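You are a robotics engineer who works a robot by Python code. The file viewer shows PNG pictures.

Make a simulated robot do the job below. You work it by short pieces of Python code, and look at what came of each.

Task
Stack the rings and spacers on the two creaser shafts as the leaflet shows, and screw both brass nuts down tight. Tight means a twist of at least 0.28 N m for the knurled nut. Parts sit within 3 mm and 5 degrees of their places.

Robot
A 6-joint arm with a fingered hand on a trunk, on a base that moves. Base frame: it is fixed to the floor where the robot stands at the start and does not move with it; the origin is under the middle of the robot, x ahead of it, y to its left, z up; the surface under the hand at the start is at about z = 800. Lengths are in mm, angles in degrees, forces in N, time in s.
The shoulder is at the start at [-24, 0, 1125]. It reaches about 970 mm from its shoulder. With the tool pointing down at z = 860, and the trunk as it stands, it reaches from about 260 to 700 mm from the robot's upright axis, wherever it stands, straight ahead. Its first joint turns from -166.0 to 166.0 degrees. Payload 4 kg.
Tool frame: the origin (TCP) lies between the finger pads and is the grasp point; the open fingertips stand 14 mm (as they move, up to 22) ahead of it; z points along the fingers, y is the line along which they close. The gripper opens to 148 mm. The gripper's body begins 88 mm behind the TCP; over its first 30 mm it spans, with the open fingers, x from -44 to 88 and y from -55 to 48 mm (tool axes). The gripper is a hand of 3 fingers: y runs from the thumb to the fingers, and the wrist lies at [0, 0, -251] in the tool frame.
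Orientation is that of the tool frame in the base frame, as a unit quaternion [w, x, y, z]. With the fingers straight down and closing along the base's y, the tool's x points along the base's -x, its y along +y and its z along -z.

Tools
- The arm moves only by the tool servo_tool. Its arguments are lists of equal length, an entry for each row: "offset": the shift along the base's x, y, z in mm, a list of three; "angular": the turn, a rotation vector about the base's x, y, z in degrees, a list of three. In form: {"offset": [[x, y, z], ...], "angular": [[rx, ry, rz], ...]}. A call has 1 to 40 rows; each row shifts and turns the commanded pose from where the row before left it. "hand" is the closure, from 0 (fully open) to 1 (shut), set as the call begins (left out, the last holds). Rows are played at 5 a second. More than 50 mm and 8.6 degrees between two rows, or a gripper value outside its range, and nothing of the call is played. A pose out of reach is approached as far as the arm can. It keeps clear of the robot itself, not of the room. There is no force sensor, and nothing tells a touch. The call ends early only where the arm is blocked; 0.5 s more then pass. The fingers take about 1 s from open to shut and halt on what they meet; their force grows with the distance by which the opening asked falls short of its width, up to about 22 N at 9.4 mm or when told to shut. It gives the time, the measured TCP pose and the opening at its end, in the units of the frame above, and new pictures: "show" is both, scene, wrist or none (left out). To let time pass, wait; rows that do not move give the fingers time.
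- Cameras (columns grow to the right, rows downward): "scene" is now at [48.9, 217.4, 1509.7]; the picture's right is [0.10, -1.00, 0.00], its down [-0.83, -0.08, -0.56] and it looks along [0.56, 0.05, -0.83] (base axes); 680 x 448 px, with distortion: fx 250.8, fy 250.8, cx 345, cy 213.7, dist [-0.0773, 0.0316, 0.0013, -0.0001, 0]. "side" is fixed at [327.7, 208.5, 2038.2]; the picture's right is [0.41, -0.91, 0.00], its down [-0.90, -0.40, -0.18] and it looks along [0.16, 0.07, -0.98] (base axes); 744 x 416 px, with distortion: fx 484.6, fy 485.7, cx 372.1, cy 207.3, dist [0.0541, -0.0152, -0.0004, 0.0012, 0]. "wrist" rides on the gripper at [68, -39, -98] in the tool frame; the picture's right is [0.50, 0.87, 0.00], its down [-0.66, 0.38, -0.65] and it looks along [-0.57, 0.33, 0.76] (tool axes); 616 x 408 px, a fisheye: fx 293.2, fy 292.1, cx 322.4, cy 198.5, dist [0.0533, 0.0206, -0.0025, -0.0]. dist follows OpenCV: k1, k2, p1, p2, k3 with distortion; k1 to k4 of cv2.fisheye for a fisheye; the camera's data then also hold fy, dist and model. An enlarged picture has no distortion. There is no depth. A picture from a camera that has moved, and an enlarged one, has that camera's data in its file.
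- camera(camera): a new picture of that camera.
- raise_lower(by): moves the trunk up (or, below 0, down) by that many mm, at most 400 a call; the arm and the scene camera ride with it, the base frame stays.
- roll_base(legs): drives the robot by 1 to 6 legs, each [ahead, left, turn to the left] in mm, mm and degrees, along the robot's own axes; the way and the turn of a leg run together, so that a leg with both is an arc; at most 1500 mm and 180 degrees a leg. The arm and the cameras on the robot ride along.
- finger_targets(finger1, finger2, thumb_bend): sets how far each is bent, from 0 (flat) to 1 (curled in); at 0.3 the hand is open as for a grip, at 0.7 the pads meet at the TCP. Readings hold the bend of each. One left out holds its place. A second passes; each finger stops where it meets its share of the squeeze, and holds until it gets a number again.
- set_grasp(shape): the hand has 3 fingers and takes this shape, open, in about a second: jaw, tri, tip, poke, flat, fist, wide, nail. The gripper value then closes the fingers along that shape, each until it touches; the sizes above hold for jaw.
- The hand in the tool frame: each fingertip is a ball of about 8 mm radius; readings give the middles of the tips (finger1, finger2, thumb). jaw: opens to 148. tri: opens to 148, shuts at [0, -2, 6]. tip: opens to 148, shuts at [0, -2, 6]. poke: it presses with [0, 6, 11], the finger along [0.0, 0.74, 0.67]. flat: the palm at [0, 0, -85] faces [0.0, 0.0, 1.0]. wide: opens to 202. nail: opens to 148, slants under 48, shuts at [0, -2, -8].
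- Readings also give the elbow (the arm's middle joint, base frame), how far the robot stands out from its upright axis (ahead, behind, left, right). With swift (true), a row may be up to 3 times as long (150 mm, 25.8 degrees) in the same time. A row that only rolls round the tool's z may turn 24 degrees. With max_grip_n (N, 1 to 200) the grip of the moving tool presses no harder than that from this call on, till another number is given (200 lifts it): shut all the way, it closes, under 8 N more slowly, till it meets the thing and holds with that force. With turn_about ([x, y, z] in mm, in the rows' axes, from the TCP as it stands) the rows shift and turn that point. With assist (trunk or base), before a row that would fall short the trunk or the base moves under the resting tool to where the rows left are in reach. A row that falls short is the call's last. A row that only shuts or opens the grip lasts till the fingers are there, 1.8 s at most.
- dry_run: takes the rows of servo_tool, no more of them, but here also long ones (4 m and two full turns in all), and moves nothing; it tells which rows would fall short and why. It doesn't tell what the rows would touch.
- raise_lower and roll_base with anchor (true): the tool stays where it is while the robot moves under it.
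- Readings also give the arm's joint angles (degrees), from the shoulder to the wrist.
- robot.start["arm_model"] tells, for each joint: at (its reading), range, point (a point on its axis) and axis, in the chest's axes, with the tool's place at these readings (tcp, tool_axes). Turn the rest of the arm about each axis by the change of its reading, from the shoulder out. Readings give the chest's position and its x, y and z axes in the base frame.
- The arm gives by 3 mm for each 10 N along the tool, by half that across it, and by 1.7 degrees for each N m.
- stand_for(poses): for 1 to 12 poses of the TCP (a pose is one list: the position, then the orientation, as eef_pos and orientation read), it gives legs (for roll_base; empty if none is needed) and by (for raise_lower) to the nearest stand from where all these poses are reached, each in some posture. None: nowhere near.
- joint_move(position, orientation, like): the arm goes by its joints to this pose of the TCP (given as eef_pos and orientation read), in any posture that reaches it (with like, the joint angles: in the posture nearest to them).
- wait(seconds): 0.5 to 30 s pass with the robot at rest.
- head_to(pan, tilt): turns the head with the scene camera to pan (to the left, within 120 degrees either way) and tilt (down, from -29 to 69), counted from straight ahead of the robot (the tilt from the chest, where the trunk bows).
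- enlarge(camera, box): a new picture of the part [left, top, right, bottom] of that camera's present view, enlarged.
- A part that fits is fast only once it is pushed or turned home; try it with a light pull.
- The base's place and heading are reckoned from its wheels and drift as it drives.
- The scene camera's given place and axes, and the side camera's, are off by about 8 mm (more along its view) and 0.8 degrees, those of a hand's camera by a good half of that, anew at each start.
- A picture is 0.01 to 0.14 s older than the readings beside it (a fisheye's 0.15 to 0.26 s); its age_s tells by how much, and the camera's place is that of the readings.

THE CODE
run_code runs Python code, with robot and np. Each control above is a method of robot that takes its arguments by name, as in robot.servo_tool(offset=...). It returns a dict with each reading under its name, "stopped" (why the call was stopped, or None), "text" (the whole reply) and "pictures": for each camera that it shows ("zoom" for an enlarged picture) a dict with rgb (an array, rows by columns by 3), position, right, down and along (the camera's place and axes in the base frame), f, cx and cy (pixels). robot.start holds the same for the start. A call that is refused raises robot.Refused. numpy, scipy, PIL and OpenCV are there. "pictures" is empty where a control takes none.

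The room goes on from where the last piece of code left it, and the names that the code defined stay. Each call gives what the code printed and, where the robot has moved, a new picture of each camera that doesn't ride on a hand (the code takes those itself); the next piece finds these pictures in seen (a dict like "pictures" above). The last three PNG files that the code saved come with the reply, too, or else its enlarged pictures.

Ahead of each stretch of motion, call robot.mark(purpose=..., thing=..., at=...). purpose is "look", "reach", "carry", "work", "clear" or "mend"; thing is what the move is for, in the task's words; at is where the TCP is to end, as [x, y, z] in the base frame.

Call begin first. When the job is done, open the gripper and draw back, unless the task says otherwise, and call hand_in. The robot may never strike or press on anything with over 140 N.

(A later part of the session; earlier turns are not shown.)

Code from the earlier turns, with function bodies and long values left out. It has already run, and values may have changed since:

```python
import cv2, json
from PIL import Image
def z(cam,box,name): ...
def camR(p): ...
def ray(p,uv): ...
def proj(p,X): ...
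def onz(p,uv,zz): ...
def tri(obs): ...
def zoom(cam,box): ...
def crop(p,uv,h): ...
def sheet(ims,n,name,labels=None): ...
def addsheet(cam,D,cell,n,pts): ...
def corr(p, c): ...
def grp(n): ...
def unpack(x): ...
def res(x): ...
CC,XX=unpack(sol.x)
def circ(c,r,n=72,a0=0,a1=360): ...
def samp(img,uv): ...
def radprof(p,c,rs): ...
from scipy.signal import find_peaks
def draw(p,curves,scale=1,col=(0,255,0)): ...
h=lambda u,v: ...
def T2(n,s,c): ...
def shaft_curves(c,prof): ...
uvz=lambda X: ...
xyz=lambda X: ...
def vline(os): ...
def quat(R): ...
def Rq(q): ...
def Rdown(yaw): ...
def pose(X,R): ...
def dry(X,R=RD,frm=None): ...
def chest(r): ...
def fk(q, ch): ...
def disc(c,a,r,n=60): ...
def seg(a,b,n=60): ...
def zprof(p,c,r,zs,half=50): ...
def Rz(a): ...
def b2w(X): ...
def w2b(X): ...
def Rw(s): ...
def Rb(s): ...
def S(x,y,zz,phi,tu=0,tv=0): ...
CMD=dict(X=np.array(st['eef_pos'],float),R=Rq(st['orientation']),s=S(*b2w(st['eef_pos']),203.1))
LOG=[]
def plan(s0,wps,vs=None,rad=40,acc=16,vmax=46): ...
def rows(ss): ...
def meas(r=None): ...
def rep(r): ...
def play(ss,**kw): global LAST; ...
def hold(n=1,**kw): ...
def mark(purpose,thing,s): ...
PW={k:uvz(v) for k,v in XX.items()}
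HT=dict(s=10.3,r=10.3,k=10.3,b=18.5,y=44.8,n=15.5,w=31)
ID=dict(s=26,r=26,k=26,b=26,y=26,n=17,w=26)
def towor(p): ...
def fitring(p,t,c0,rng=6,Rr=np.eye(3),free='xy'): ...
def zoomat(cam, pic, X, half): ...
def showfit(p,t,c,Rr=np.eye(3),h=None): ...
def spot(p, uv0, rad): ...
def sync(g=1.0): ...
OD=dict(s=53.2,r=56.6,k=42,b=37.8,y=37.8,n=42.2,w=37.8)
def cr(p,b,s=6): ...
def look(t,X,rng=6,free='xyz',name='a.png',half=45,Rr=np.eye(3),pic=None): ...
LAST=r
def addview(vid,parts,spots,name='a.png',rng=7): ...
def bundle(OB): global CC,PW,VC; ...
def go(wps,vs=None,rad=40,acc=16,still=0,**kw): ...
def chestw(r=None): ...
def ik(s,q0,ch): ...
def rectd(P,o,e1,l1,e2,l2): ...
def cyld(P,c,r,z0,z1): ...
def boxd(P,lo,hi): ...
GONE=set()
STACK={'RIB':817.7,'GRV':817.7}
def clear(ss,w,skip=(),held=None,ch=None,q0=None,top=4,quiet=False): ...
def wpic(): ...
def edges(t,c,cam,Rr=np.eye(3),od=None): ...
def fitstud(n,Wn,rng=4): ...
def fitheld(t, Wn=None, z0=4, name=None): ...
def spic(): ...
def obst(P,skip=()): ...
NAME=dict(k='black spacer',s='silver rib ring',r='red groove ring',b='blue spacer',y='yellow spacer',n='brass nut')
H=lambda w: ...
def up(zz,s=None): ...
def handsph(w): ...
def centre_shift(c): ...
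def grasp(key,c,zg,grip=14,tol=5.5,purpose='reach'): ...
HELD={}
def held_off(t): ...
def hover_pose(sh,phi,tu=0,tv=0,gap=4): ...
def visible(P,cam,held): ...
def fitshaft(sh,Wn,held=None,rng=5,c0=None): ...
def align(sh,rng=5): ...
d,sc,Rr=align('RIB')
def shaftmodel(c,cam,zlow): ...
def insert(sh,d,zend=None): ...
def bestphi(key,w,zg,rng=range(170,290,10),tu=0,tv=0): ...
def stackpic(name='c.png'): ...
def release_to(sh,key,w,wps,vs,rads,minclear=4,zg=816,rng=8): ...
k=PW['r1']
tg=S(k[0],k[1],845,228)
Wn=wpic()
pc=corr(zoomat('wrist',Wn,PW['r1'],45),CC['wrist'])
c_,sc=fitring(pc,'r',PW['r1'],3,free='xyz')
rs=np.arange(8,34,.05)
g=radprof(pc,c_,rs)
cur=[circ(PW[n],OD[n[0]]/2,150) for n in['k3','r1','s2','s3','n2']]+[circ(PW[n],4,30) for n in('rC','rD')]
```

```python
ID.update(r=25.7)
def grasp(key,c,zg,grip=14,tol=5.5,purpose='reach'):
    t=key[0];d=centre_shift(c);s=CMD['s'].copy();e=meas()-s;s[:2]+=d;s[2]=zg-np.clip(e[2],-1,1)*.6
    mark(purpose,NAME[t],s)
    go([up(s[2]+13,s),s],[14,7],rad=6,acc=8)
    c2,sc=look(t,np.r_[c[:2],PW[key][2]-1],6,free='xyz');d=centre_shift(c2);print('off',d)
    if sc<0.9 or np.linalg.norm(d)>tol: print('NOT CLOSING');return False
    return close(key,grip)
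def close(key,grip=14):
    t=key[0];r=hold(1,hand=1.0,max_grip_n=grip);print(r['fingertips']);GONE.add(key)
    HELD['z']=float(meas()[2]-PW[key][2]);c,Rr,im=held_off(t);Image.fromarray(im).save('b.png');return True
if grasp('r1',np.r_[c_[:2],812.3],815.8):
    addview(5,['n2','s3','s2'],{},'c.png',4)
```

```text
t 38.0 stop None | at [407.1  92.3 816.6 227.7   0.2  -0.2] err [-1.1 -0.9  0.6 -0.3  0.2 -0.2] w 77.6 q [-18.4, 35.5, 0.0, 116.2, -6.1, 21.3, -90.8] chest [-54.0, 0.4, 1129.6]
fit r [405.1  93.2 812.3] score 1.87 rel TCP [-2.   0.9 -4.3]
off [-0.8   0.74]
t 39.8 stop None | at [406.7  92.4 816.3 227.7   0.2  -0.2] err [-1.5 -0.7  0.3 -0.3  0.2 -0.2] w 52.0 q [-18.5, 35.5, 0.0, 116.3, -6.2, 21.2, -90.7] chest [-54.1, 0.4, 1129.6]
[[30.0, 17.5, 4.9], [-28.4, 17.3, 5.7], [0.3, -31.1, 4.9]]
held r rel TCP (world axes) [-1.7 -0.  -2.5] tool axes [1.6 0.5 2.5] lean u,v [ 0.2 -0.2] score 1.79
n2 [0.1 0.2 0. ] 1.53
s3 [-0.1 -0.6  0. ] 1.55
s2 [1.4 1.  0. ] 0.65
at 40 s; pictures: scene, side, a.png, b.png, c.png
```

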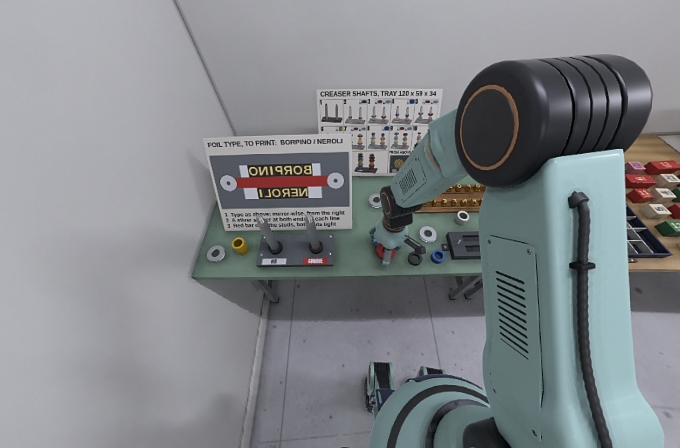

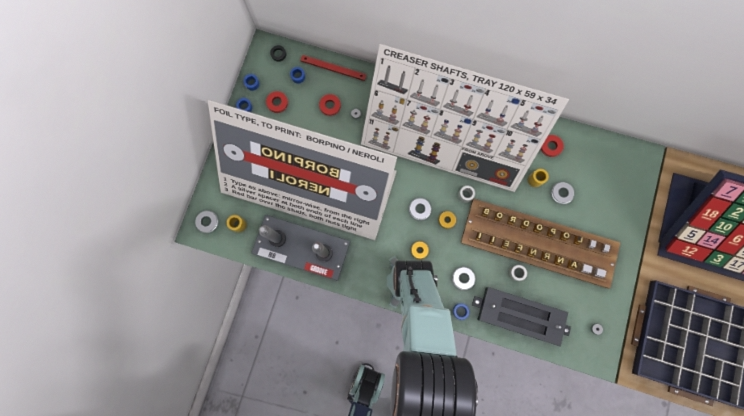

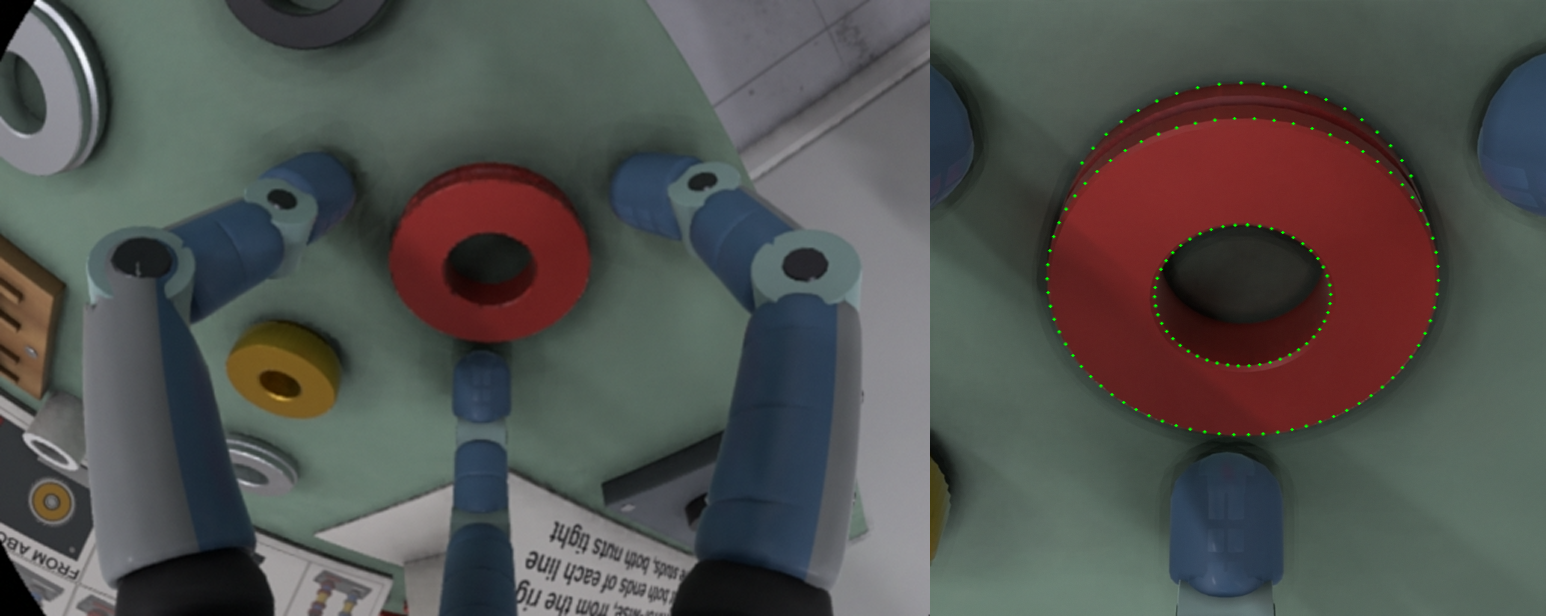

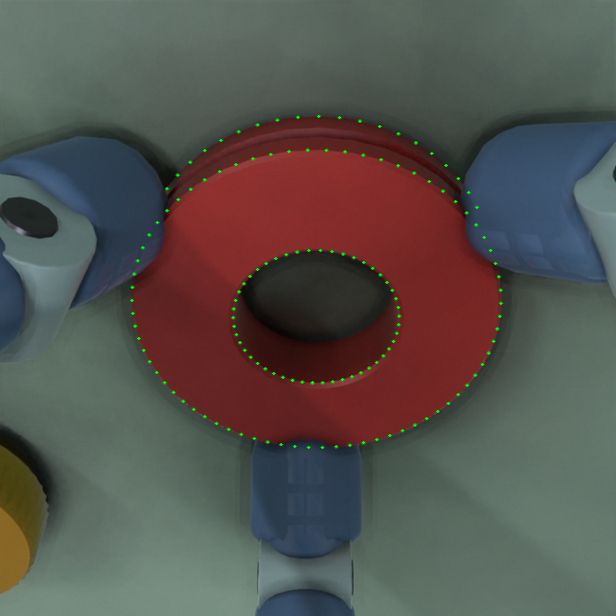

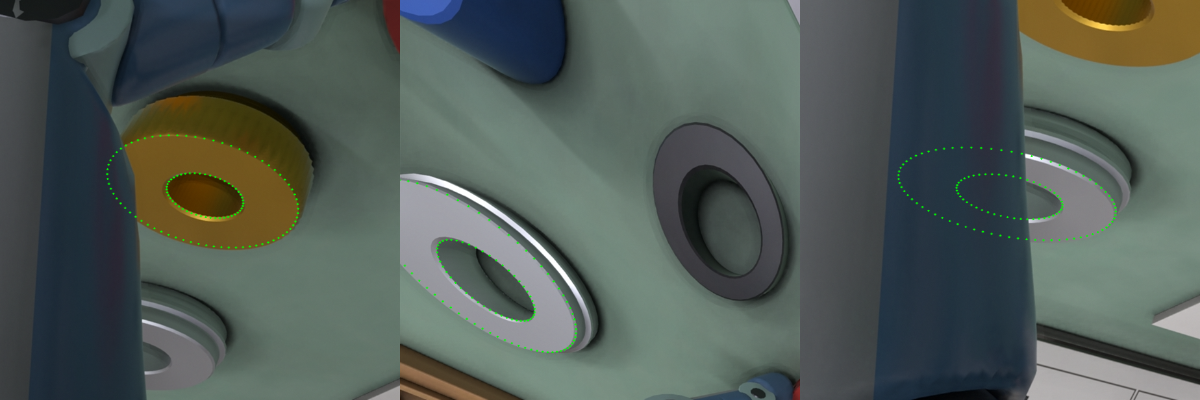

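```python
def carry(sh,via,phi,vs,rads,tu=0,tv=0,gap=3,ztop=1045,minclear=1.5):
    t=HELD['t'];tg=hover_pose(sh,phi,tu,tv,gap)+S(1,0,0,0)
    wps=list(via)+[up(max(ztop,tg[2]+25),tg),tg]
    ss=plan(CMD['s'],wps,list(vs)+[46,14],list(rads)+[30,0]);o,e,q=clear(ss[1:],OD[t],held=t)
    if o[0][1][0]<minclear or e>1: raise RuntimeError('not clear')
    mark('carry',NAME[t],up(max(918,STACK[sh]+18),tg));play(list(ss)+[ss[-1]]*2)
    d,sc,Rr=align(sh);lean=np.degrees(np.arccos(Rr[2,2]))
    ok=sc>0.65 and np.linalg.norm(d)<4.5 and lean<3;print('ok',ok);return d,ok
d,ok=carry('GRV',[up(850),S(410,140,1030,228)],228,[12,46],[20,70])
if ok: insert('GRV',d)
bestphi('s3',78,816,range(170,290,15))
```

```text
clear [('GRV', (3.0, 'held')), ('k3', (41.0, 'f270')), ('n2', (42.0, 'held')), ('foil', (70.0, 'f150'))] ikerr 0.1 qend [-43.  26.   0.  93.  -6.  56. -69.] elbow range 92.0 117.0
t 43.1 stop None | at [ 417.2  305.9 1009.3  227.7    0.2   -0.2] err [-1.3 -0.1 -0.  -0.3  0.2 -0.2] w 52.3 q [-43.0, 26.0, 0.0, 92.8, -6.1, 55.8, -68.6] chest [-54.0, 0.4, 1129.6]
held r rel TCP (world axes) [-1.   1.9 -2.1] tool axes [0.4 2.2 2.1] lean u,v [ 0.1 -0.3] score 1.8
stud [415.7 307.7 993. ] 0.88 stud-ring [-0.5 -0.2 -8.8]
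ok True
t 45.2 stop None | at [415.6 305.7 919.6 227.7   0.2  -0.1] err [-2.4 -0.1  1.6 -0.3  0.2 -0.1] w 52.3 q [-42.1, 33.7, 0.0, 96.5, -7.0, 44.5, -68.0] chest [-54.0, 0.4, 1129.6]
[[30.3, 16.1, 4.2], [-29.2, 16.0, 4.6], [0.4, -32.6, 4.7]]
170 clear [('ear', (-6.0, 'tip270')), ('chase', (2.0, 'f270')), ('wood', (13.0, 'f150'))] ikerr 0.3 qend [ -1.  39.   0. 107.  -0.  27. -56.] elbow range 107.0 107.0
185 clear [('chase', (-6.0, 'f270')), ('ear', (2.0, 'f270')), ('wood', (12.0, 'f150'))] ikerr 0.3 qend [ -1.  39.   0. 107.  -0.  27. -71.] elbow range 107.0 107.0
200 clear [('chase', (-11.0, 'f270')), ('k3', (13.0, 'f30')), ('ear', (14.0, 'f270'))] ikerr 0.3 qend [ -1.  39.   0. 107.  -0.  27. -86.] elbow range 107.0 107.0
215 clear [('chase', (-4.0, 'f270')), ('k3', (14.0, 'f30')), ('b1', (18.0, 'f30'))] ikerr 0.3 qend [  -1.   39.    0.  107.   -0.   27. -101.] elbow range 107.0 107.0
230 clear [('b1', (4.0, 'f30')), ('chase', (12.0, 'f270')), ('k3', (22.0, 'f30'))] ikerr 0.2 qend [  -1.   39.    0.  107.   -0.   27. -116.] elbow range 107.0 107.0
245 clear [('b1', (-3.0, 'f30')), ('ear', (23.0, 'f30')), ('chase', (26.0, 'f270'))] ikerr 0.2 qend [  -1.   39.    0.  107.   -0.   27. -131.] elbow range 107.0 107.0
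260 clear [('b1', (-1.0, 'f30')), ('ear', (10.0, 'f30')), ('wood', (26.0, 'f270'))] ikerr 0.3 qend [  -1.   39.    0.  107.   -0.   27. -146.] elbow range 107.0 107.0
275 clear [('ear', (-0.0, 'f30')), ('b1', (9.0, 'f30')), ('chase', (14.0, 'f30'))] ikerr 0.2 qend [  -1.   39.    0.  107.   -0.   27. -161.] elbow range 107.0 107.0
at 45 s; pictures: scene, side, a.png, b.png
```

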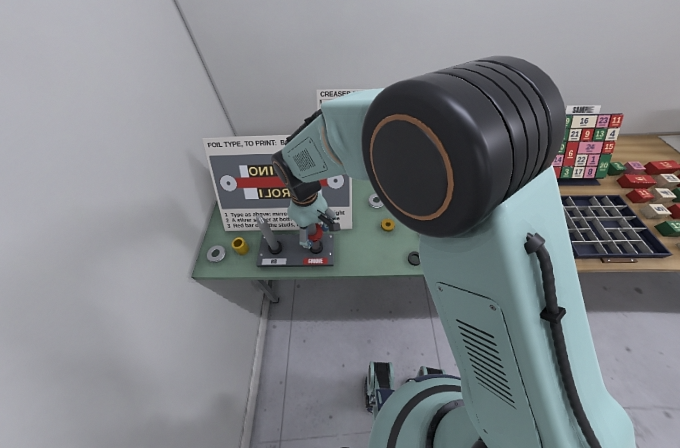

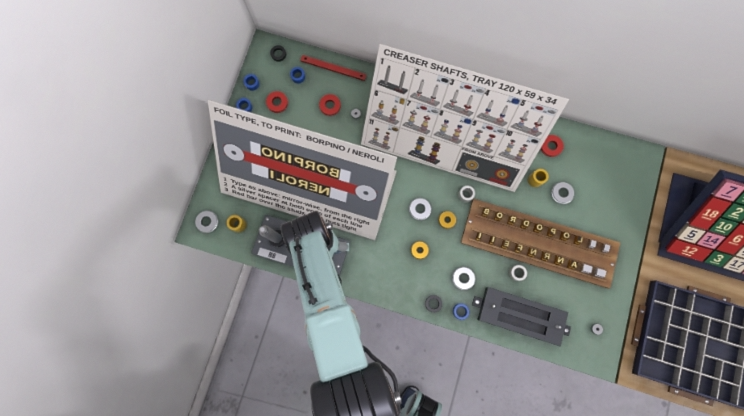

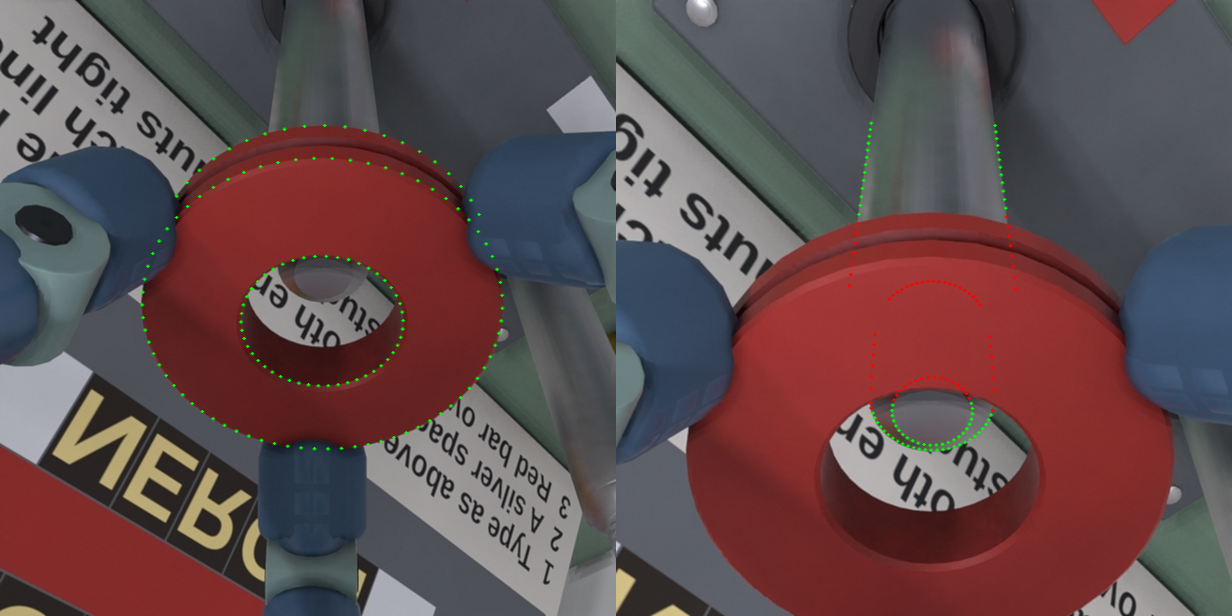

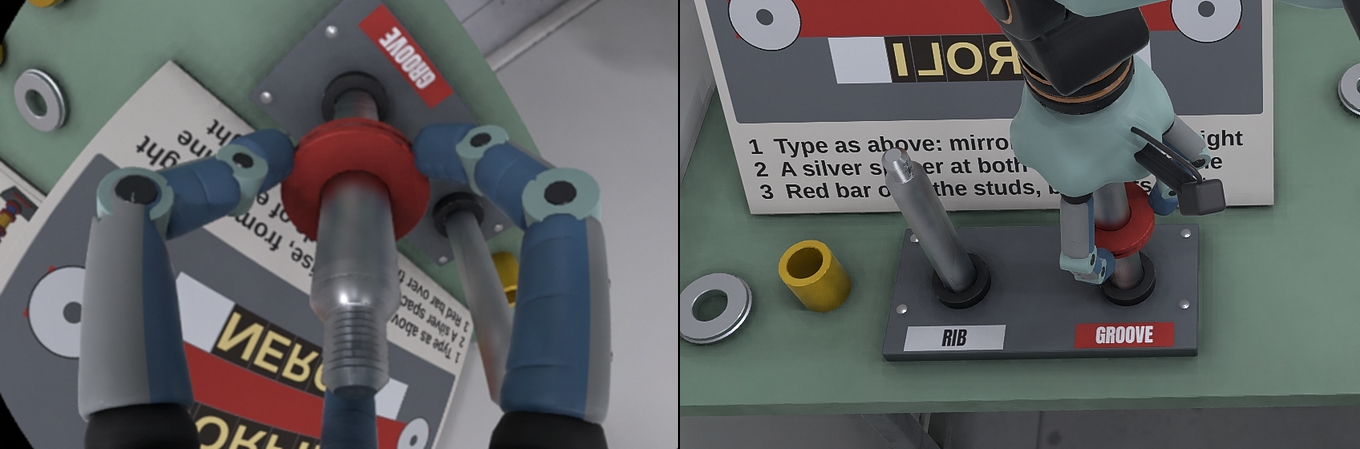

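```python
bestphi('s2',76,816,range(150,290,10))
bestphi('b1',58,819,range(150,290,15))
```

```text
150 clear [('foil', (20.0, 'f30')), ('n2', (21.0, 'f270')), ('foilbase', (25.0, 'f30'))] ikerr 0.2 qend [-16.  55.   0.  70.  -3.  48. -19.] elbow range 70.0 71.0
160 clear [('foil', (12.0, 'f30')), ('n1', (21.0, 'f270')), ('foilbase', (25.0, 'f30'))] ikerr 0.2 qend [-16.  55.   0.  70.  -3.  48. -29.] elbow range 70.0 71.0
170 clear [('foil', (10.0, 'f30')), ('n1', (11.0, 'f270')), ('foilbase', (28.0, 'f30'))] ikerr 0.2 qend [-16.  55.   0.  70.  -3.  48. -39.] elbow range 70.0 71.0
180 clear [('n1', (3.0, 'f270')), ('foil', (13.0, 'f30')), ('foilbase', (31.0, 'f30'))] ikerr 0.2 qend [-16.  55.   0.  70.  -3.  48. -49.] elbow range 70.0 71.0
190 clear [('n1', (-4.0, 'f270')), ('foil', (21.0, 'f30')), ('foilbase', (36.0, 'f30'))] ikerr 0.2 qend [-16.  55.   0.  70.  -3.  48. -59.] elbow range 70.0 71.0
200 clear [('n1', (-6.0, 'f270')), ('foil', (29.0, 'f30')), ('foilbase', (43.0, 'f30'))] ikerr 0.2 qend [-16.  55.   0.  70.  -3.  48. -69.] elbow range 70.0 71.0
210 clear [('n1', (-5.0, 'f270')), ('foil', (34.0, 'body')), ('n2', (47.0, 'f30'))] ikerr 0.2 qend [-16.  55.   0.  70.  -3.  48. -79.] elbow range 70.0 71.0
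220 clear [('n1', (-3.0, 'f270')), ('foil', (35.0, 'body')), ('n2', (37.0, 'f30'))] ikerr 0.2 qend [-16.  55.   0.  70.  -3.  48. -89.] elbow range 70.0 71.0
230 clear [('n1', (4.0, 'f270')), ('n2', (28.0, 'f30')), ('foil', (34.0, 'body'))] ikerr 0.2 qend [-16.  55.   0.  70.  -3.  48. -99.] elbow range 70.0 71.0
240 clear [('n1', (13.0, 'f270')), ('n2', (22.0, 'f30')), ('foilbase', (31.0, 'f150'))] ikerr 0.2 qend [ -16.   55.    0.   70.   -3.   48. -109.] elbow range 70.0 71.0
250 clear [('n2', (18.0, 'f30')), ('n1', (23.0, 'f270')), ('foilbase', (28.0, 'f150'))] ikerr 0.2 qend [ -16.   55.    0.   70.   -3.   48. -119.] elbow range 70.0 71.0
260 clear [('n2', (18.0, 'f30')), ('foilbase', (25.0, 'f150')), ('foil', (28.0, 'f150'))] ikerr 0.2 qend [ -16.   55.    0.   70.   -3.   48. -129.] elbow range 70.0 71.0
270 clear [('foil', (20.0, 'f150')), ('n2', (21.0, 'f30')), ('foilbase', (25.0, 'f150'))] ikerr 0.2 qend [ -16.   55.    0.   70.   -3.   48. -139.] elbow range 70.0 71.0
280 clear [('foil', (12.0, 'f150')), ('n1', (21.0, 'f30')), ('foilbase', (25.0, 'f150'))] ikerr 0.2 qend [ -16.   55.    0.   70.   -3.   48. -149.] elbow range 70.0 71.0
150 clear [('ear', (-3.0, 'tip150')), ('k3', (0.0, 'f30')), ('chase', (10.0, 'f150'))] ikerr 0.3 qend [  2.  32.   0. 122.   1.  17. -40.] elbow range 122.0 123.0
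165 clear [('k3', (2.0, 'f30')), ('ear', (5.0, 'tip150')), ('s3', (11.0, 'f150'))] ikerr 0.3 qend [  2.  32.   0. 122.   1.  17. -55.] elbow range 122.0 123.0
180 clear [('chase', (6.0, 'f270')), ('s3', (6.0, 'f150')), ('k3', (9.0, 'f30'))] ikerr 0.3 qend [  2.  32.   0. 122.   1.  17. -70.] elbow range 122.0 123.0
195 clear [('chase', (-6.0, 'f270')), ('s3', (5.0, 'f150')), ('k3', (18.0, 'f30'))] ikerr 0.3 qend [  2.  32.   0. 122.   1.  17. -85.] elbow range 122.0 123.0
210 clear [('chase', (-10.0, 'f270')), ('s3', (9.0, 'f150')), ('ear', (13.0, 'tip270'))] ikerr 0.3 qend [   2.   32.    0.  122.    1.   17. -100.] elbow range 122.0 123.0
225 clear [('chase', (-10.0, 'f270')), ('ear', (3.0, 'tip270')), ('s3', (17.0, 'f150'))] ikerr 0.3 qend [   2.   32.    0.  122.    1.   17. -115.] elbow range 122.0 123.0
240 clear [('chase', (-9.0, 'f270')), ('ear', (-4.0, 'tip270')), ('k3', (11.0, 'f150'))] ikerr 0.3 qend [   2.   32.    0.  122.    1.   17. -130.] elbow range 122.0 123.0
255 clear [('ear', (-6.0, 'tip270')), ('chase', (-1.0, 'f270')), ('k3', (3.0, 'f150'))] ikerr 0.3 qend [   2.   32.    0.  122.    1.   17. -145.] elbow range 122.0 123.0
270 clear [('ear', (-3.0, 'tip270')), ('k3', (0.0, 'f150')), ('chase', (10.0, 'f270'))] ikerr 0.3 qend [   2.   32.    0.  122.    1.   17. -160.] elbow range 122.0 123.0
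285 clear [('k3', (2.0, 'f150')), ('ear', (5.0, 'tip270')), ('s3', (11.0, 'f270'))] ikerr 10.3 qend [   2.   32.    0.  122.    1.   18. -172.] elbow range 122.0 123.0
at 45 s; pictures: none, as the robot has not moved
```

```python
def release_to(sh,key,w,wps,vs,rads,minclear=4,zg=816,rng=8):
    t=HELD['t'];ss=plan(CMD['s'],wps,vs,rads);STACK[sh]+=HT[t]
    o,e,q=clear(ss[1:],w)
    if o[0][1][0]<minclear or e>1: STACK[sh]-=HT[t];raise RuntimeError('not clear')
    mark('clear',NAME[t],wps[0]);hold(1,hand=H(w))
    mark('reach',NAME[key[0]],up(zg,wps[-1]));play(list(ss)+[ss[-1]]*2)
    c,sc=look(key[0],PW[key]-[0,0,1],rng,free='xyz');stackpic('c.png');return c,sc
k=PW['s2'];tg=S(k[0],k[1],845,248)
c,sc=release_to('GRV','s2',76,[up(1045),S(560,115,1030,244),up(910,tg),tg],[36,46,46,30],[30,60,40,0])
```

```text
clear [('foil', (7.0, 'f150')), ('GRV', (22.0, 'tip30')), ('s2', (23.0, 'tip30')), ('n1', (30.0, 'tip270'))] ikerr 0.1 qend [ -16.   52.    0.   70.   -3.   51. -117.] elbow range 70.0 95.0
t 46.4 stop None | at [415.7 305.8 920.  227.7   0.2  -0.2] err [-2.3 -0.   2.  -0.3  0.2 -0.2] w 75.9 q [-42.1, 33.6, 0.0, 96.5, -7.0, 44.5, -68.0] chest [-54.1, 0.4, 1129.6]
t 50.5 stop None | at [596.3 106.3 845.  247.9  -0.2  -0.1] err [-2.7  0.1  0.  -0.1 -0.2 -0.1] w 75.9 q [-16.5, 51.4, 0.0, 71.5, -2.6, 49.7, -116.8] chest [-54.1, 0.4, 1129.6]
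fit s [599.3 107.3 813.4] score 2.22 rel TCP [  3.    1.  -31.6]
at 51 s; pictures: scene, side, a.png, c.png
```

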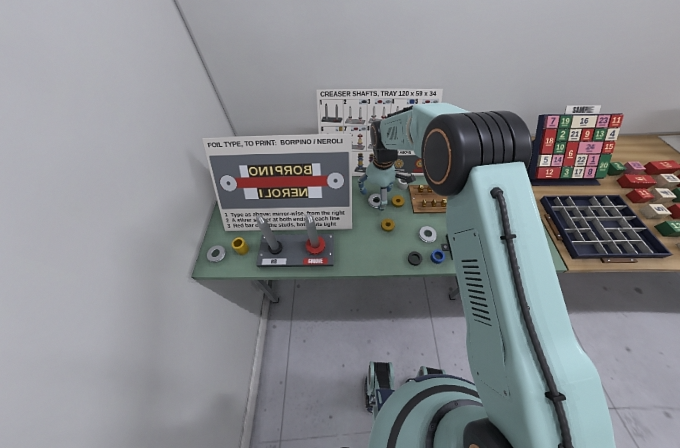

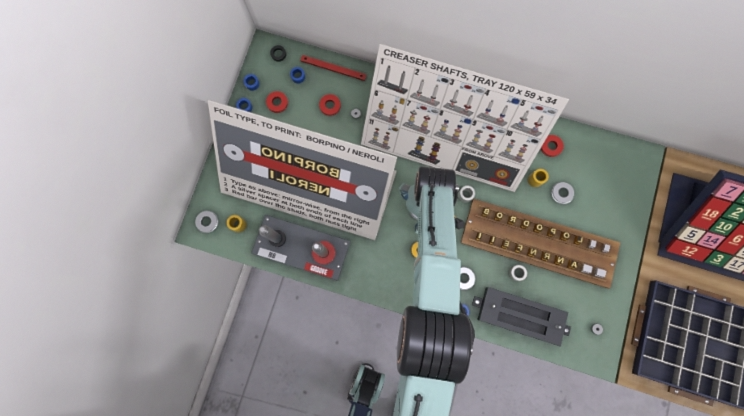

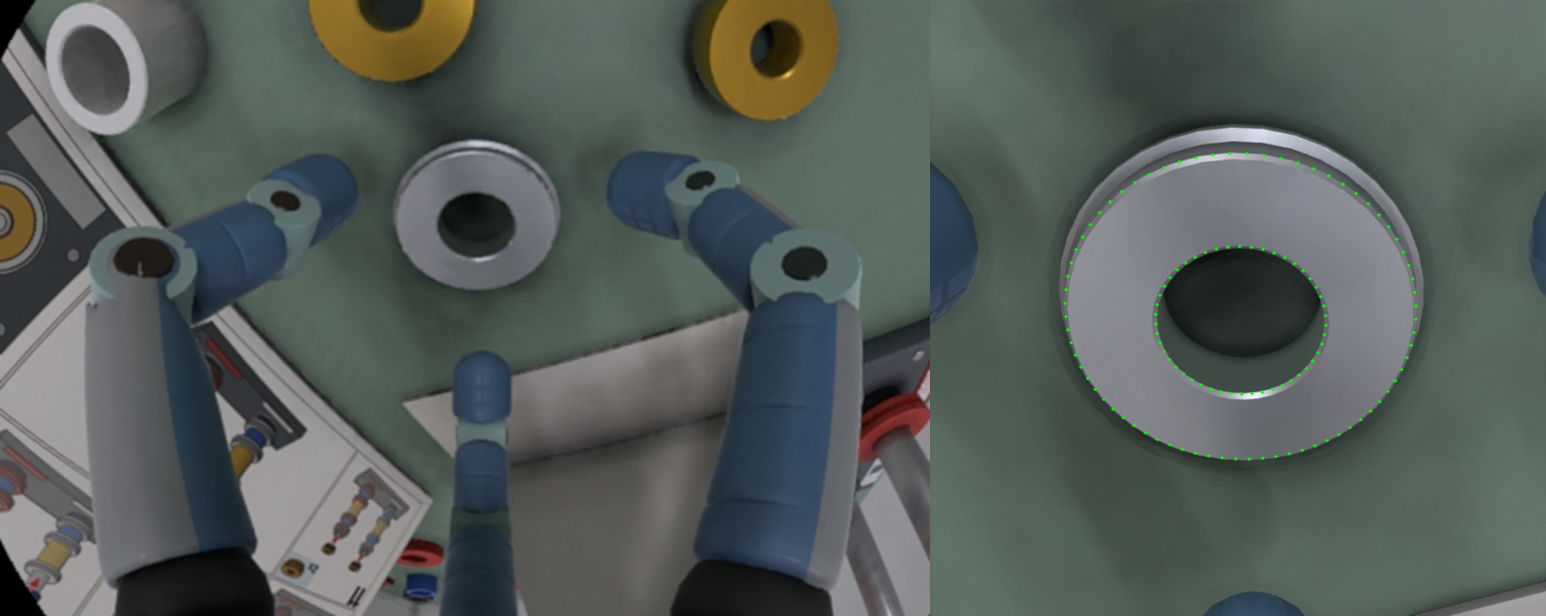

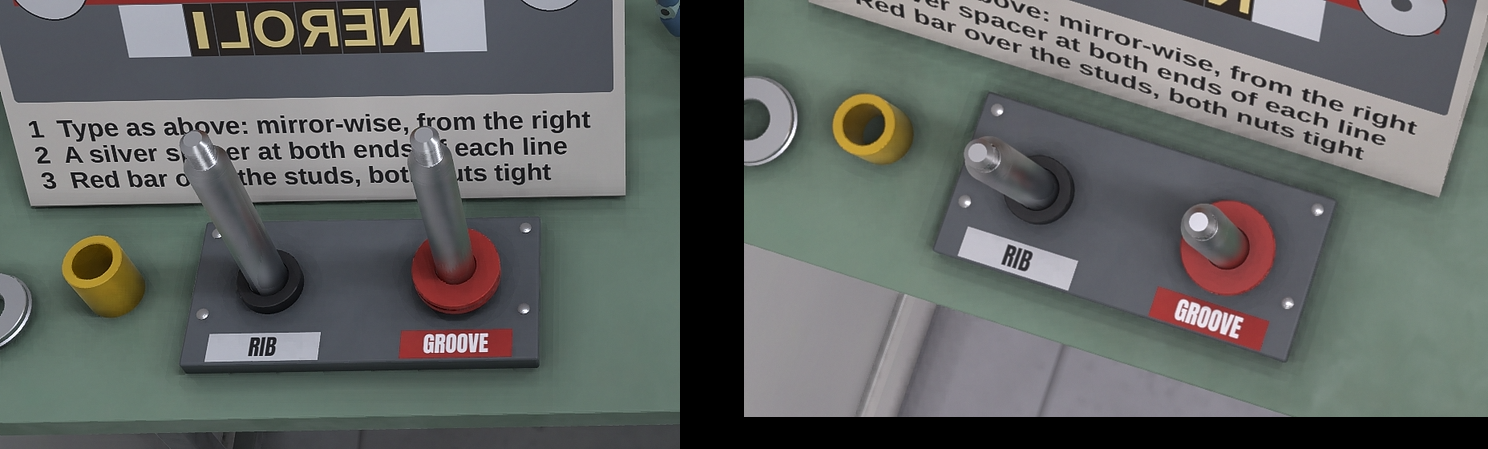

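```python
grasp('s2',c,815.3)
```

```text
t 51.8 stop None | at [600.8 108.3 814.4 247.9  -0.2  -0.1] err [-2.3  0.9 -0.9 -0.1 -0.2 -0.1] w 75.9 q [-16.4, 54.9, 0.0, 69.3, -2.7, 48.3, -116.8] chest [-54.1, 0.4, 1129.6]
fit s [600.1 107.3 812.4] score 2.06 rel TCP [-0.7 -1.  -2. ]
off [ 0.49 -0.69]
t 53.5 stop None | at [599.6 107.5 814.2 247.9  -0.1  -0.1] err [-3.5  0.1 -1.1 -0.1 -0.1 -0.1] w 51.6 q [-16.4, 55.0, 0.0, 69.3, -2.6, 48.3, -116.8] chest [-54.1, 0.4, 1129.6]
[[29.8, 17.2, 4.5], [-28.7, 15.9, 5.5], [0.3, -30.9, 4.9]]
held s rel TCP (world axes) [-0.   1.  -2.5] tool axes [-0.6  0.8  2.5] lean u,v [-0.7 -0.9] score 2.14
at 54 s; pictures: scene, side, a.png, b.png
```

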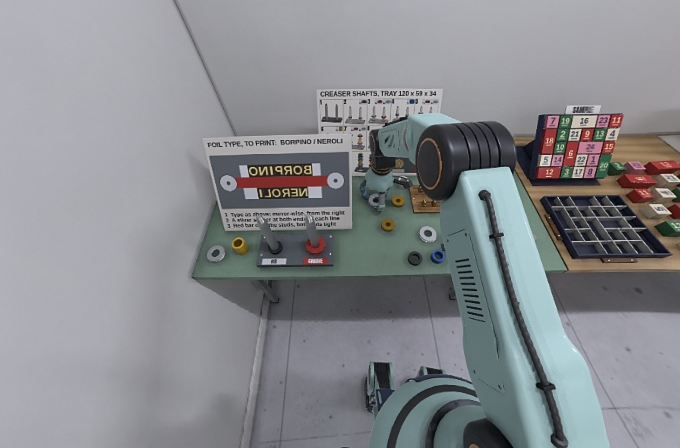

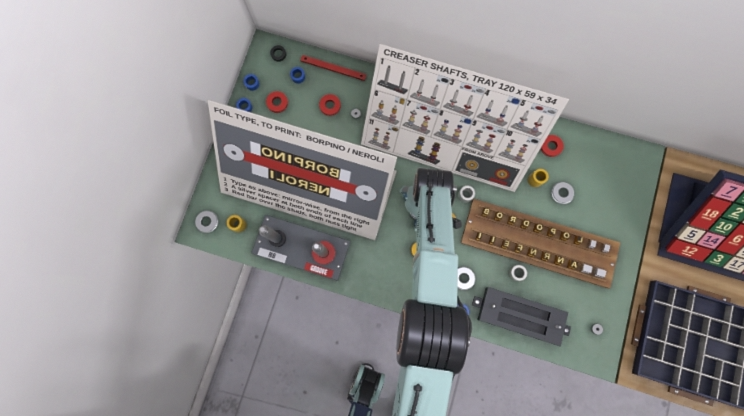

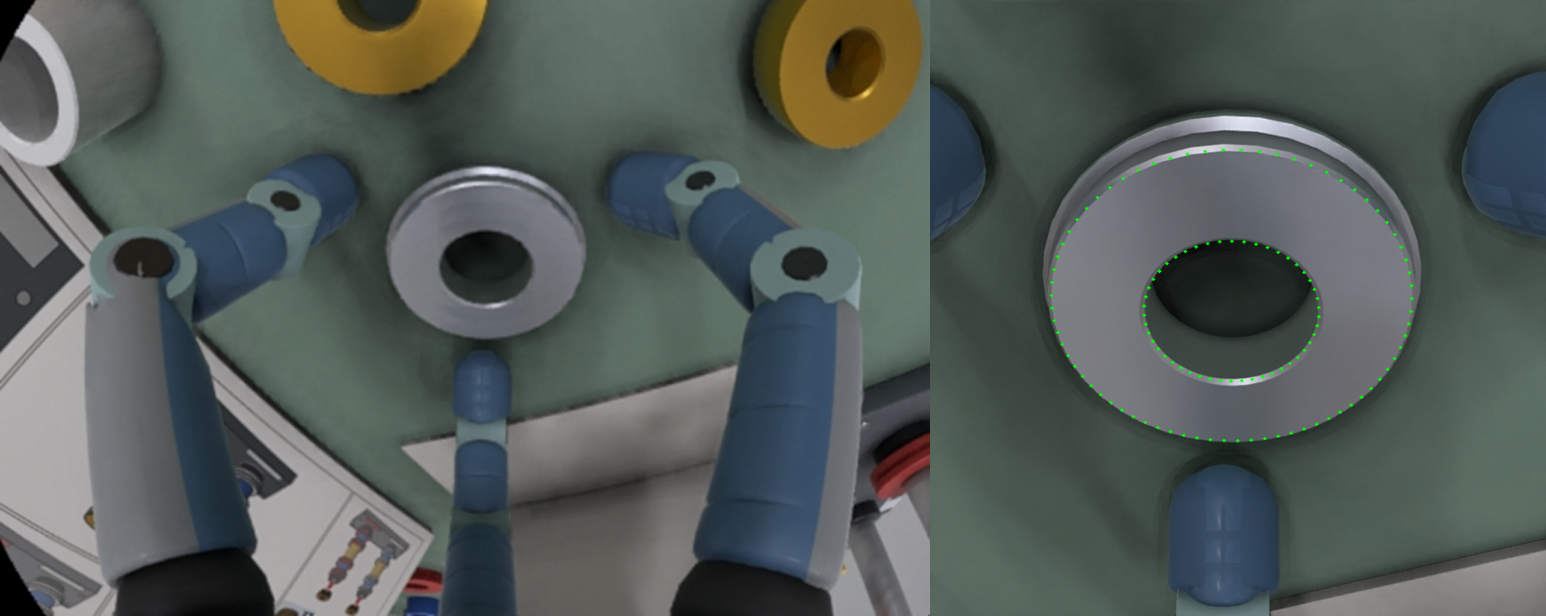

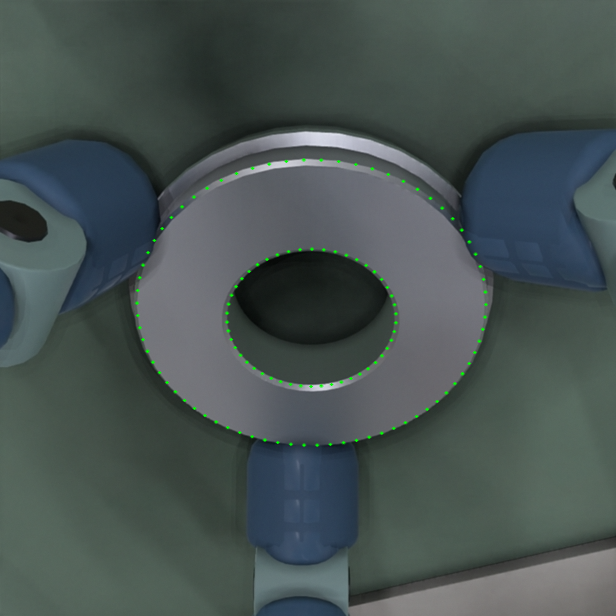

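```python
d,ok=carry('RIB',[up(850),S(520,105,1000,240),S(435,260,1055,225)],215,[12,46,46],[20,70,70],ztop=1050)
if ok: insert('RIB',d)
```

```text
clear [('RIB', (3.0, 'held')), ('foil', (15.0, 'f150')), ('n1', (30.0, 'held')), ('n2', (42.0, 'f30'))] ikerr 0.3 qend [-53.  38.   0.  72.  -7.  65. -47.] elbow range 69.0 92.0
t 57.8 stop None | at [ 413.   428.7 1008.4  215.1   -0.    -0. ] err [-3.1 -1.3 -0.9  0.1 -0.  -0. ] w 50.7 q [-52.9, 38.1, 0.0, 72.9, -6.8, 64.5, -46.5] chest [-54.0, 0.5, 1129.6]
held s rel TCP (world axes) [-1.8  1.6 -2.3] tool axes [1.7 1.8 2.3] lean u,v [-0.8 -1.4] score 1.75
stud [414.6 430.8 993. ] 0.91 stud-ring [ 3.3  0.3 -7.7]
ok True
t 60.0 stop None | at [416.7 428.9 916.9 214.9   0.2   0.2] err [-2.7 -1.4 -1.1 -0.1  0.2  0.2] w 49.9 q [-51.6, 45.3, 0.0, 75.4, -7.3, 55.0, -46.5] chest [-54.6, 0.1, 1129.6]
[[31.5, 18.3, 6.1], [-27.1, 17.5, 5.3], [-0.4, -30.7, 5.1]]
at 60 s; pictures: scene, side, a.png, b.png
```

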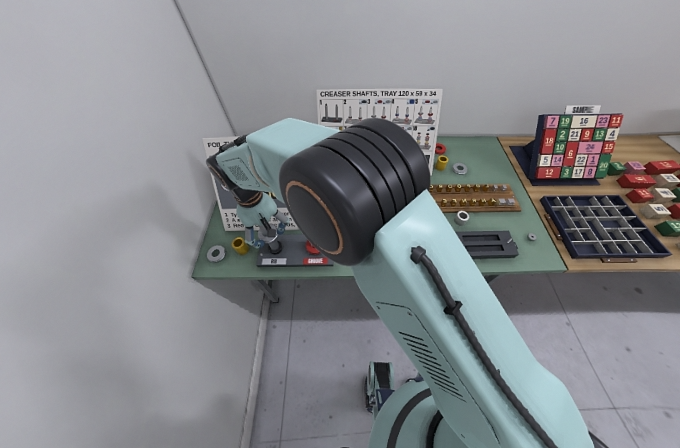

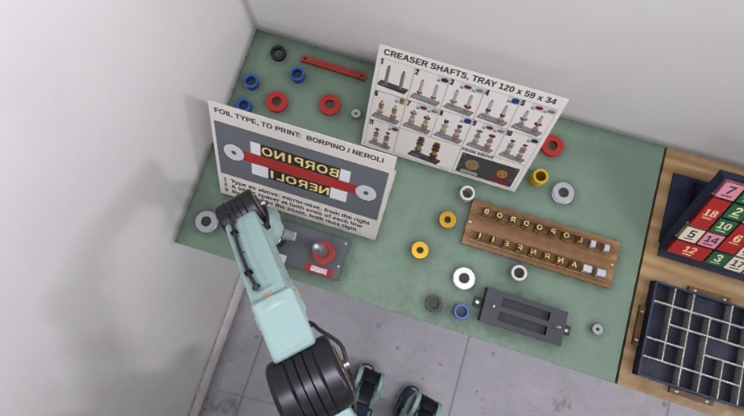

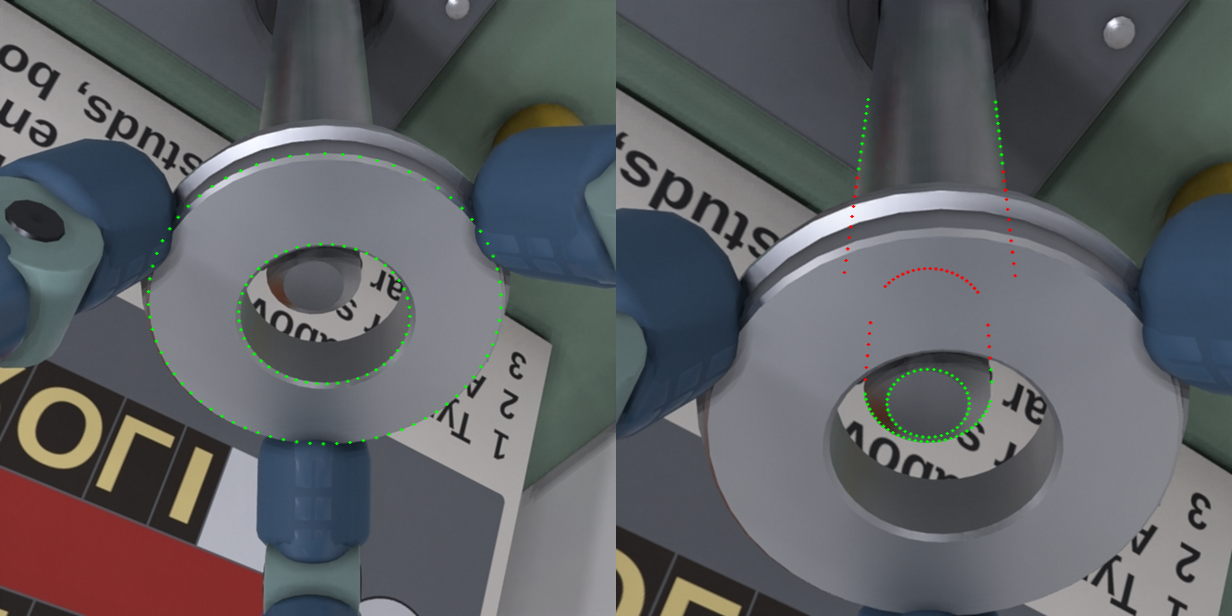

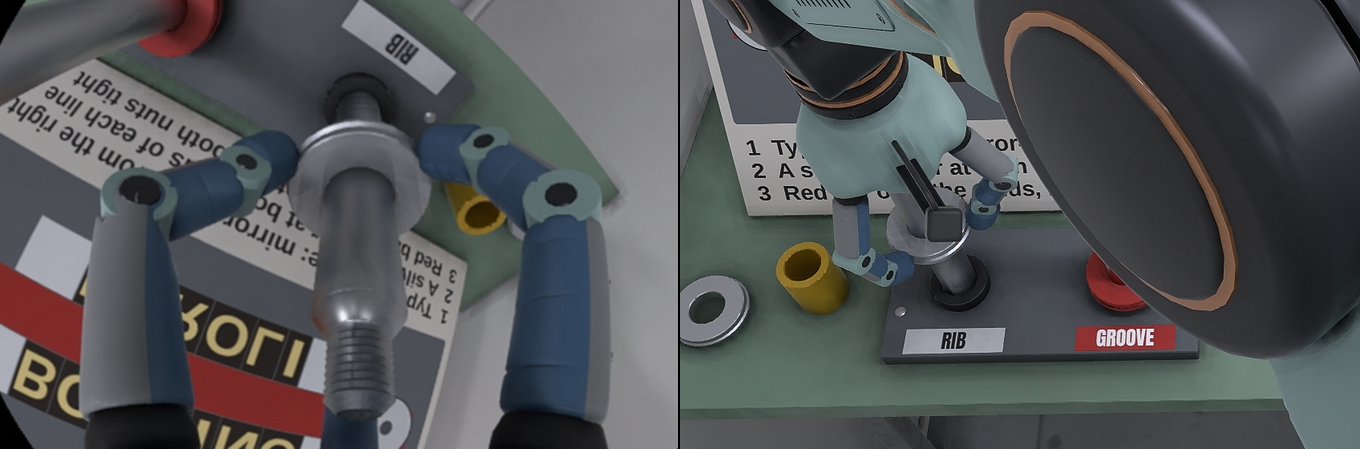

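```python
def release_to(sh,key,w,wps,vs,rads,minclear=4,zg=816,rng=8):
    t=HELD['t'];ss=plan(CMD['s'],wps,vs,rads);STACK[sh]+=HT[t]
    o,e,q=clear(ss[1:],w)
    if o[0][1][0]<minclear or e>1: STACK[sh]-=HT[t];raise RuntimeError('not clear')
    wr=max(w,OD[t]+20);mark('clear',NAME[t],wps[0]);hold(1,hand=H(wr))
    mark('reach',NAME[key[0]],up(zg,wps[-1]));play(list(ss)+[ss[-1]]*2,**({} if wr==w else dict(hand=H(w))))
    c,sc=look(key[0],PW[key]-[0,0,1],rng,free='xyz');stackpic('c.png');return c,sc
k=PW['b1'];tg=S(k[0]+1,k[1],852,178)
c,sc=release_to('RIB','b1',55,[up(1050),S(395,60,1045,185),up(915,tg),tg],[36,46,46,30],[30,80,40,0],zg=820)
```

```text
clear [('RIB', (10.0, 'tip30')), ('chase', (17.0, 'tip270')), ('b1', (21.0, 'tip270')), ('k3', (30.0, 'tip30'))] ikerr 0.1 qend [  2.  28.   0. 123.   1.  22. -68.] elbow range 70.0 123.0
t 61.2 stop None | at [419.4 430.1 915.8 214.9   0.1  -0. ] err [ 0.1 -0.2 -2.2 -0.1  0.1 -0. ] w 73.2 q [-51.6, 45.4, 0.0, 75.2, -7.3, 54.8, -46.5] chest [-54.0, 0.4, 1129.6]
t 65.9 stop None | at [380.9 -61.8 850.2 177.6   0.1  -0.1] err [-1.2  0.1 -1.8 -0.4  0.1 -0.1] w 54.8 q [2.3, 27.9, 0.0, 123.0, 1.2, 21.5, -68.0] chest [-54.1, 0.4, 1129.6]
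fit b [380.9 -62.9 821.8] score 1.69 rel TCP [ -0.   -1.1 -28.4]
at 66 s; pictures: scene, side, a.png, c.png
```

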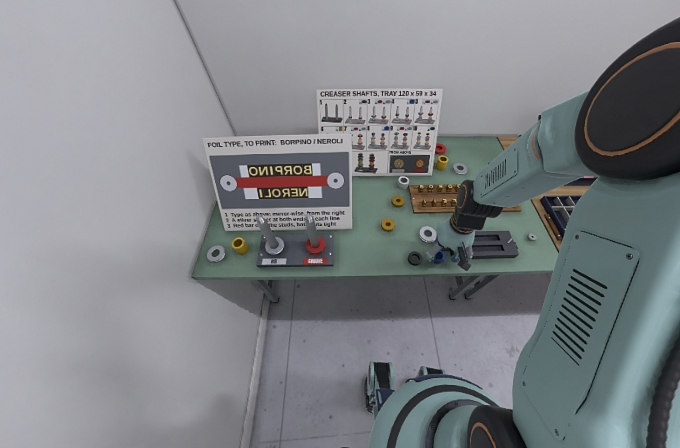

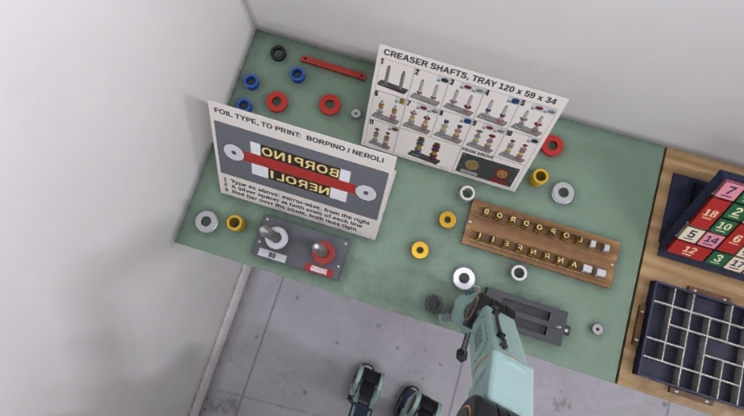

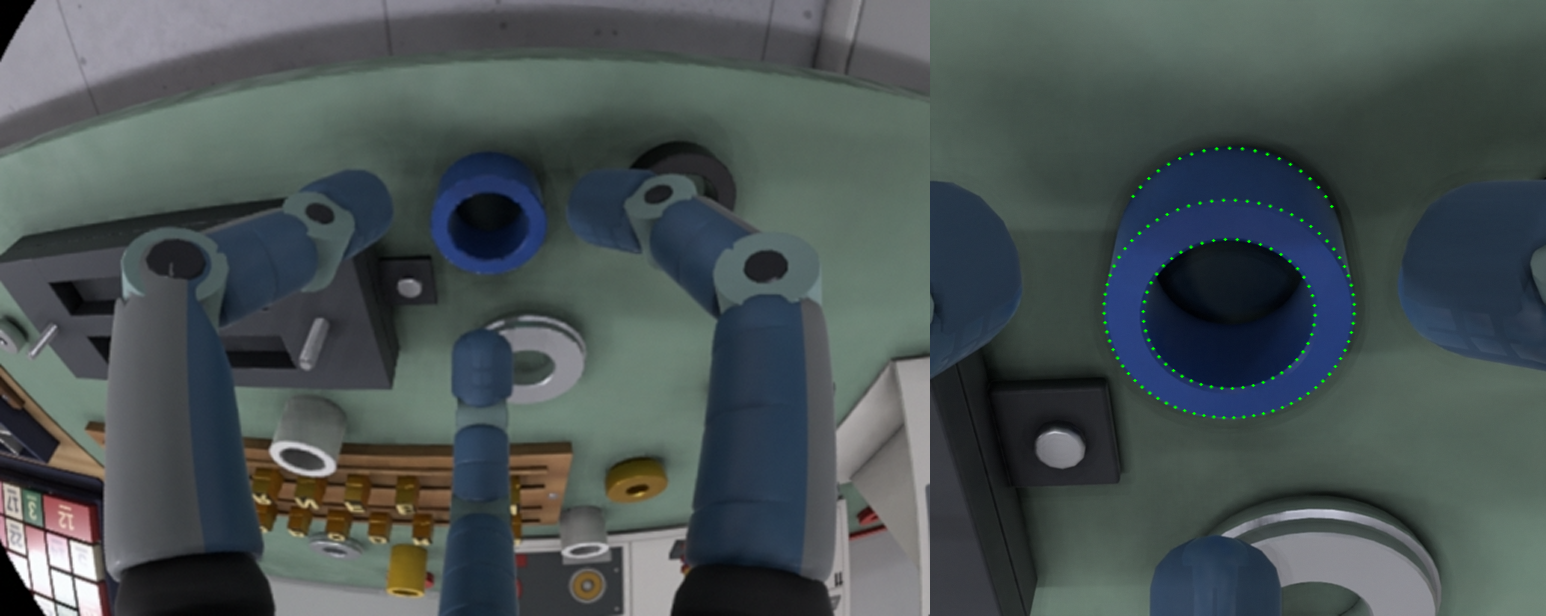

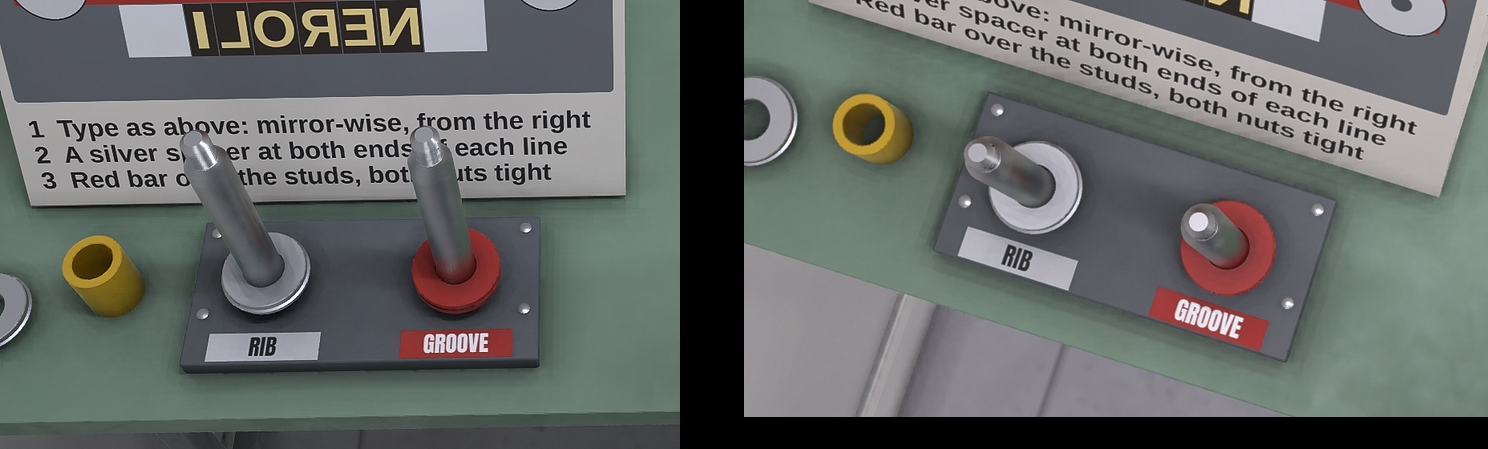

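```python
if grasp('b1',c,819.5):
    Image.open('b.png').save('c.png')
    assert abs(LAST['gripper_width']-35)<5
    d,ok=carry('GRV',[up(860),S(395,40,1040,185)],200,[12,46],[20,80],gap=-1.5,ztop=1050,minclear=0.5)
```

```text
t 67.2 stop None | at [382.1 -66.7 819.9 177.7   0.1  -0.1] err [-0.6 -2.6 -0.2 -0.3  0.1 -0.1] w 54.8 q [2.7, 32.5, 0.0, 122.0, 1.6, 18.0, -68.8] chest [-54.1, 0.4, 1129.6]
fit b [381.9 -61.8 821.3] score 1.89 rel TCP [-0.2  4.9  1.4]
off [0.46 3.87]
t 68.7 stop None | at [382.1 -66.8 819.6 177.7   0.1  -0.1] err [-0.6 -2.7 -0.5 -0.3  0.1 -0.1] w 31.9 q [2.7, 32.5, 0.0, 122.0, 1.6, 17.9, -68.8] chest [-54.1, 0.4, 1129.6]
[[22.5, 14.1, 5.9], [-24.5, 14.0, 6.8], [-0.1, -20.0, 5.2]]
held b rel TCP (world axes) [2.9 2.6 1.8] tool axes [-1.   3.8 -1.8] lean u,v [ 0.4 -0.4] score 1.94
clear [('GRV', (-2.0, 'held')), ('chase', (12.0, 'f270')), ('ear', (19.0, 'held')), ('s3', (27.0, 'tip150'))] ikerr 0.3 qend [-43.  26.   0.  94.  -6.  55. -41.] elbow range 92.0 123.0
Traceback (most recent call last):
  File "code53", line 5, in <module>
    d,ok=carry('GRV',[up(860),S(395,40,1040,185)],200,[12,46],[20,80],gap=-1.5,ztop=1050,minclear=0.5)
         ~~~~~^^^^^^^^^^^^^^^^^^^^^^^^^^^^^^^^^^^^^^^^^^^^^^^^^^^^^^^^^^^^^^^^^^^^^^^^^^^^^^^^^^^^^^^^
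  File "code47", line 6, in carry
    if o[0][1][0]<minclear or e>1: raise RuntimeError('not clear')
                                   ^^^^^^^^^^^^^^^^^^^^^^^^^^^^^^^
RuntimeError: not clear
at 69 s; pictures: scene, side, a.png, b.png, c.png
```

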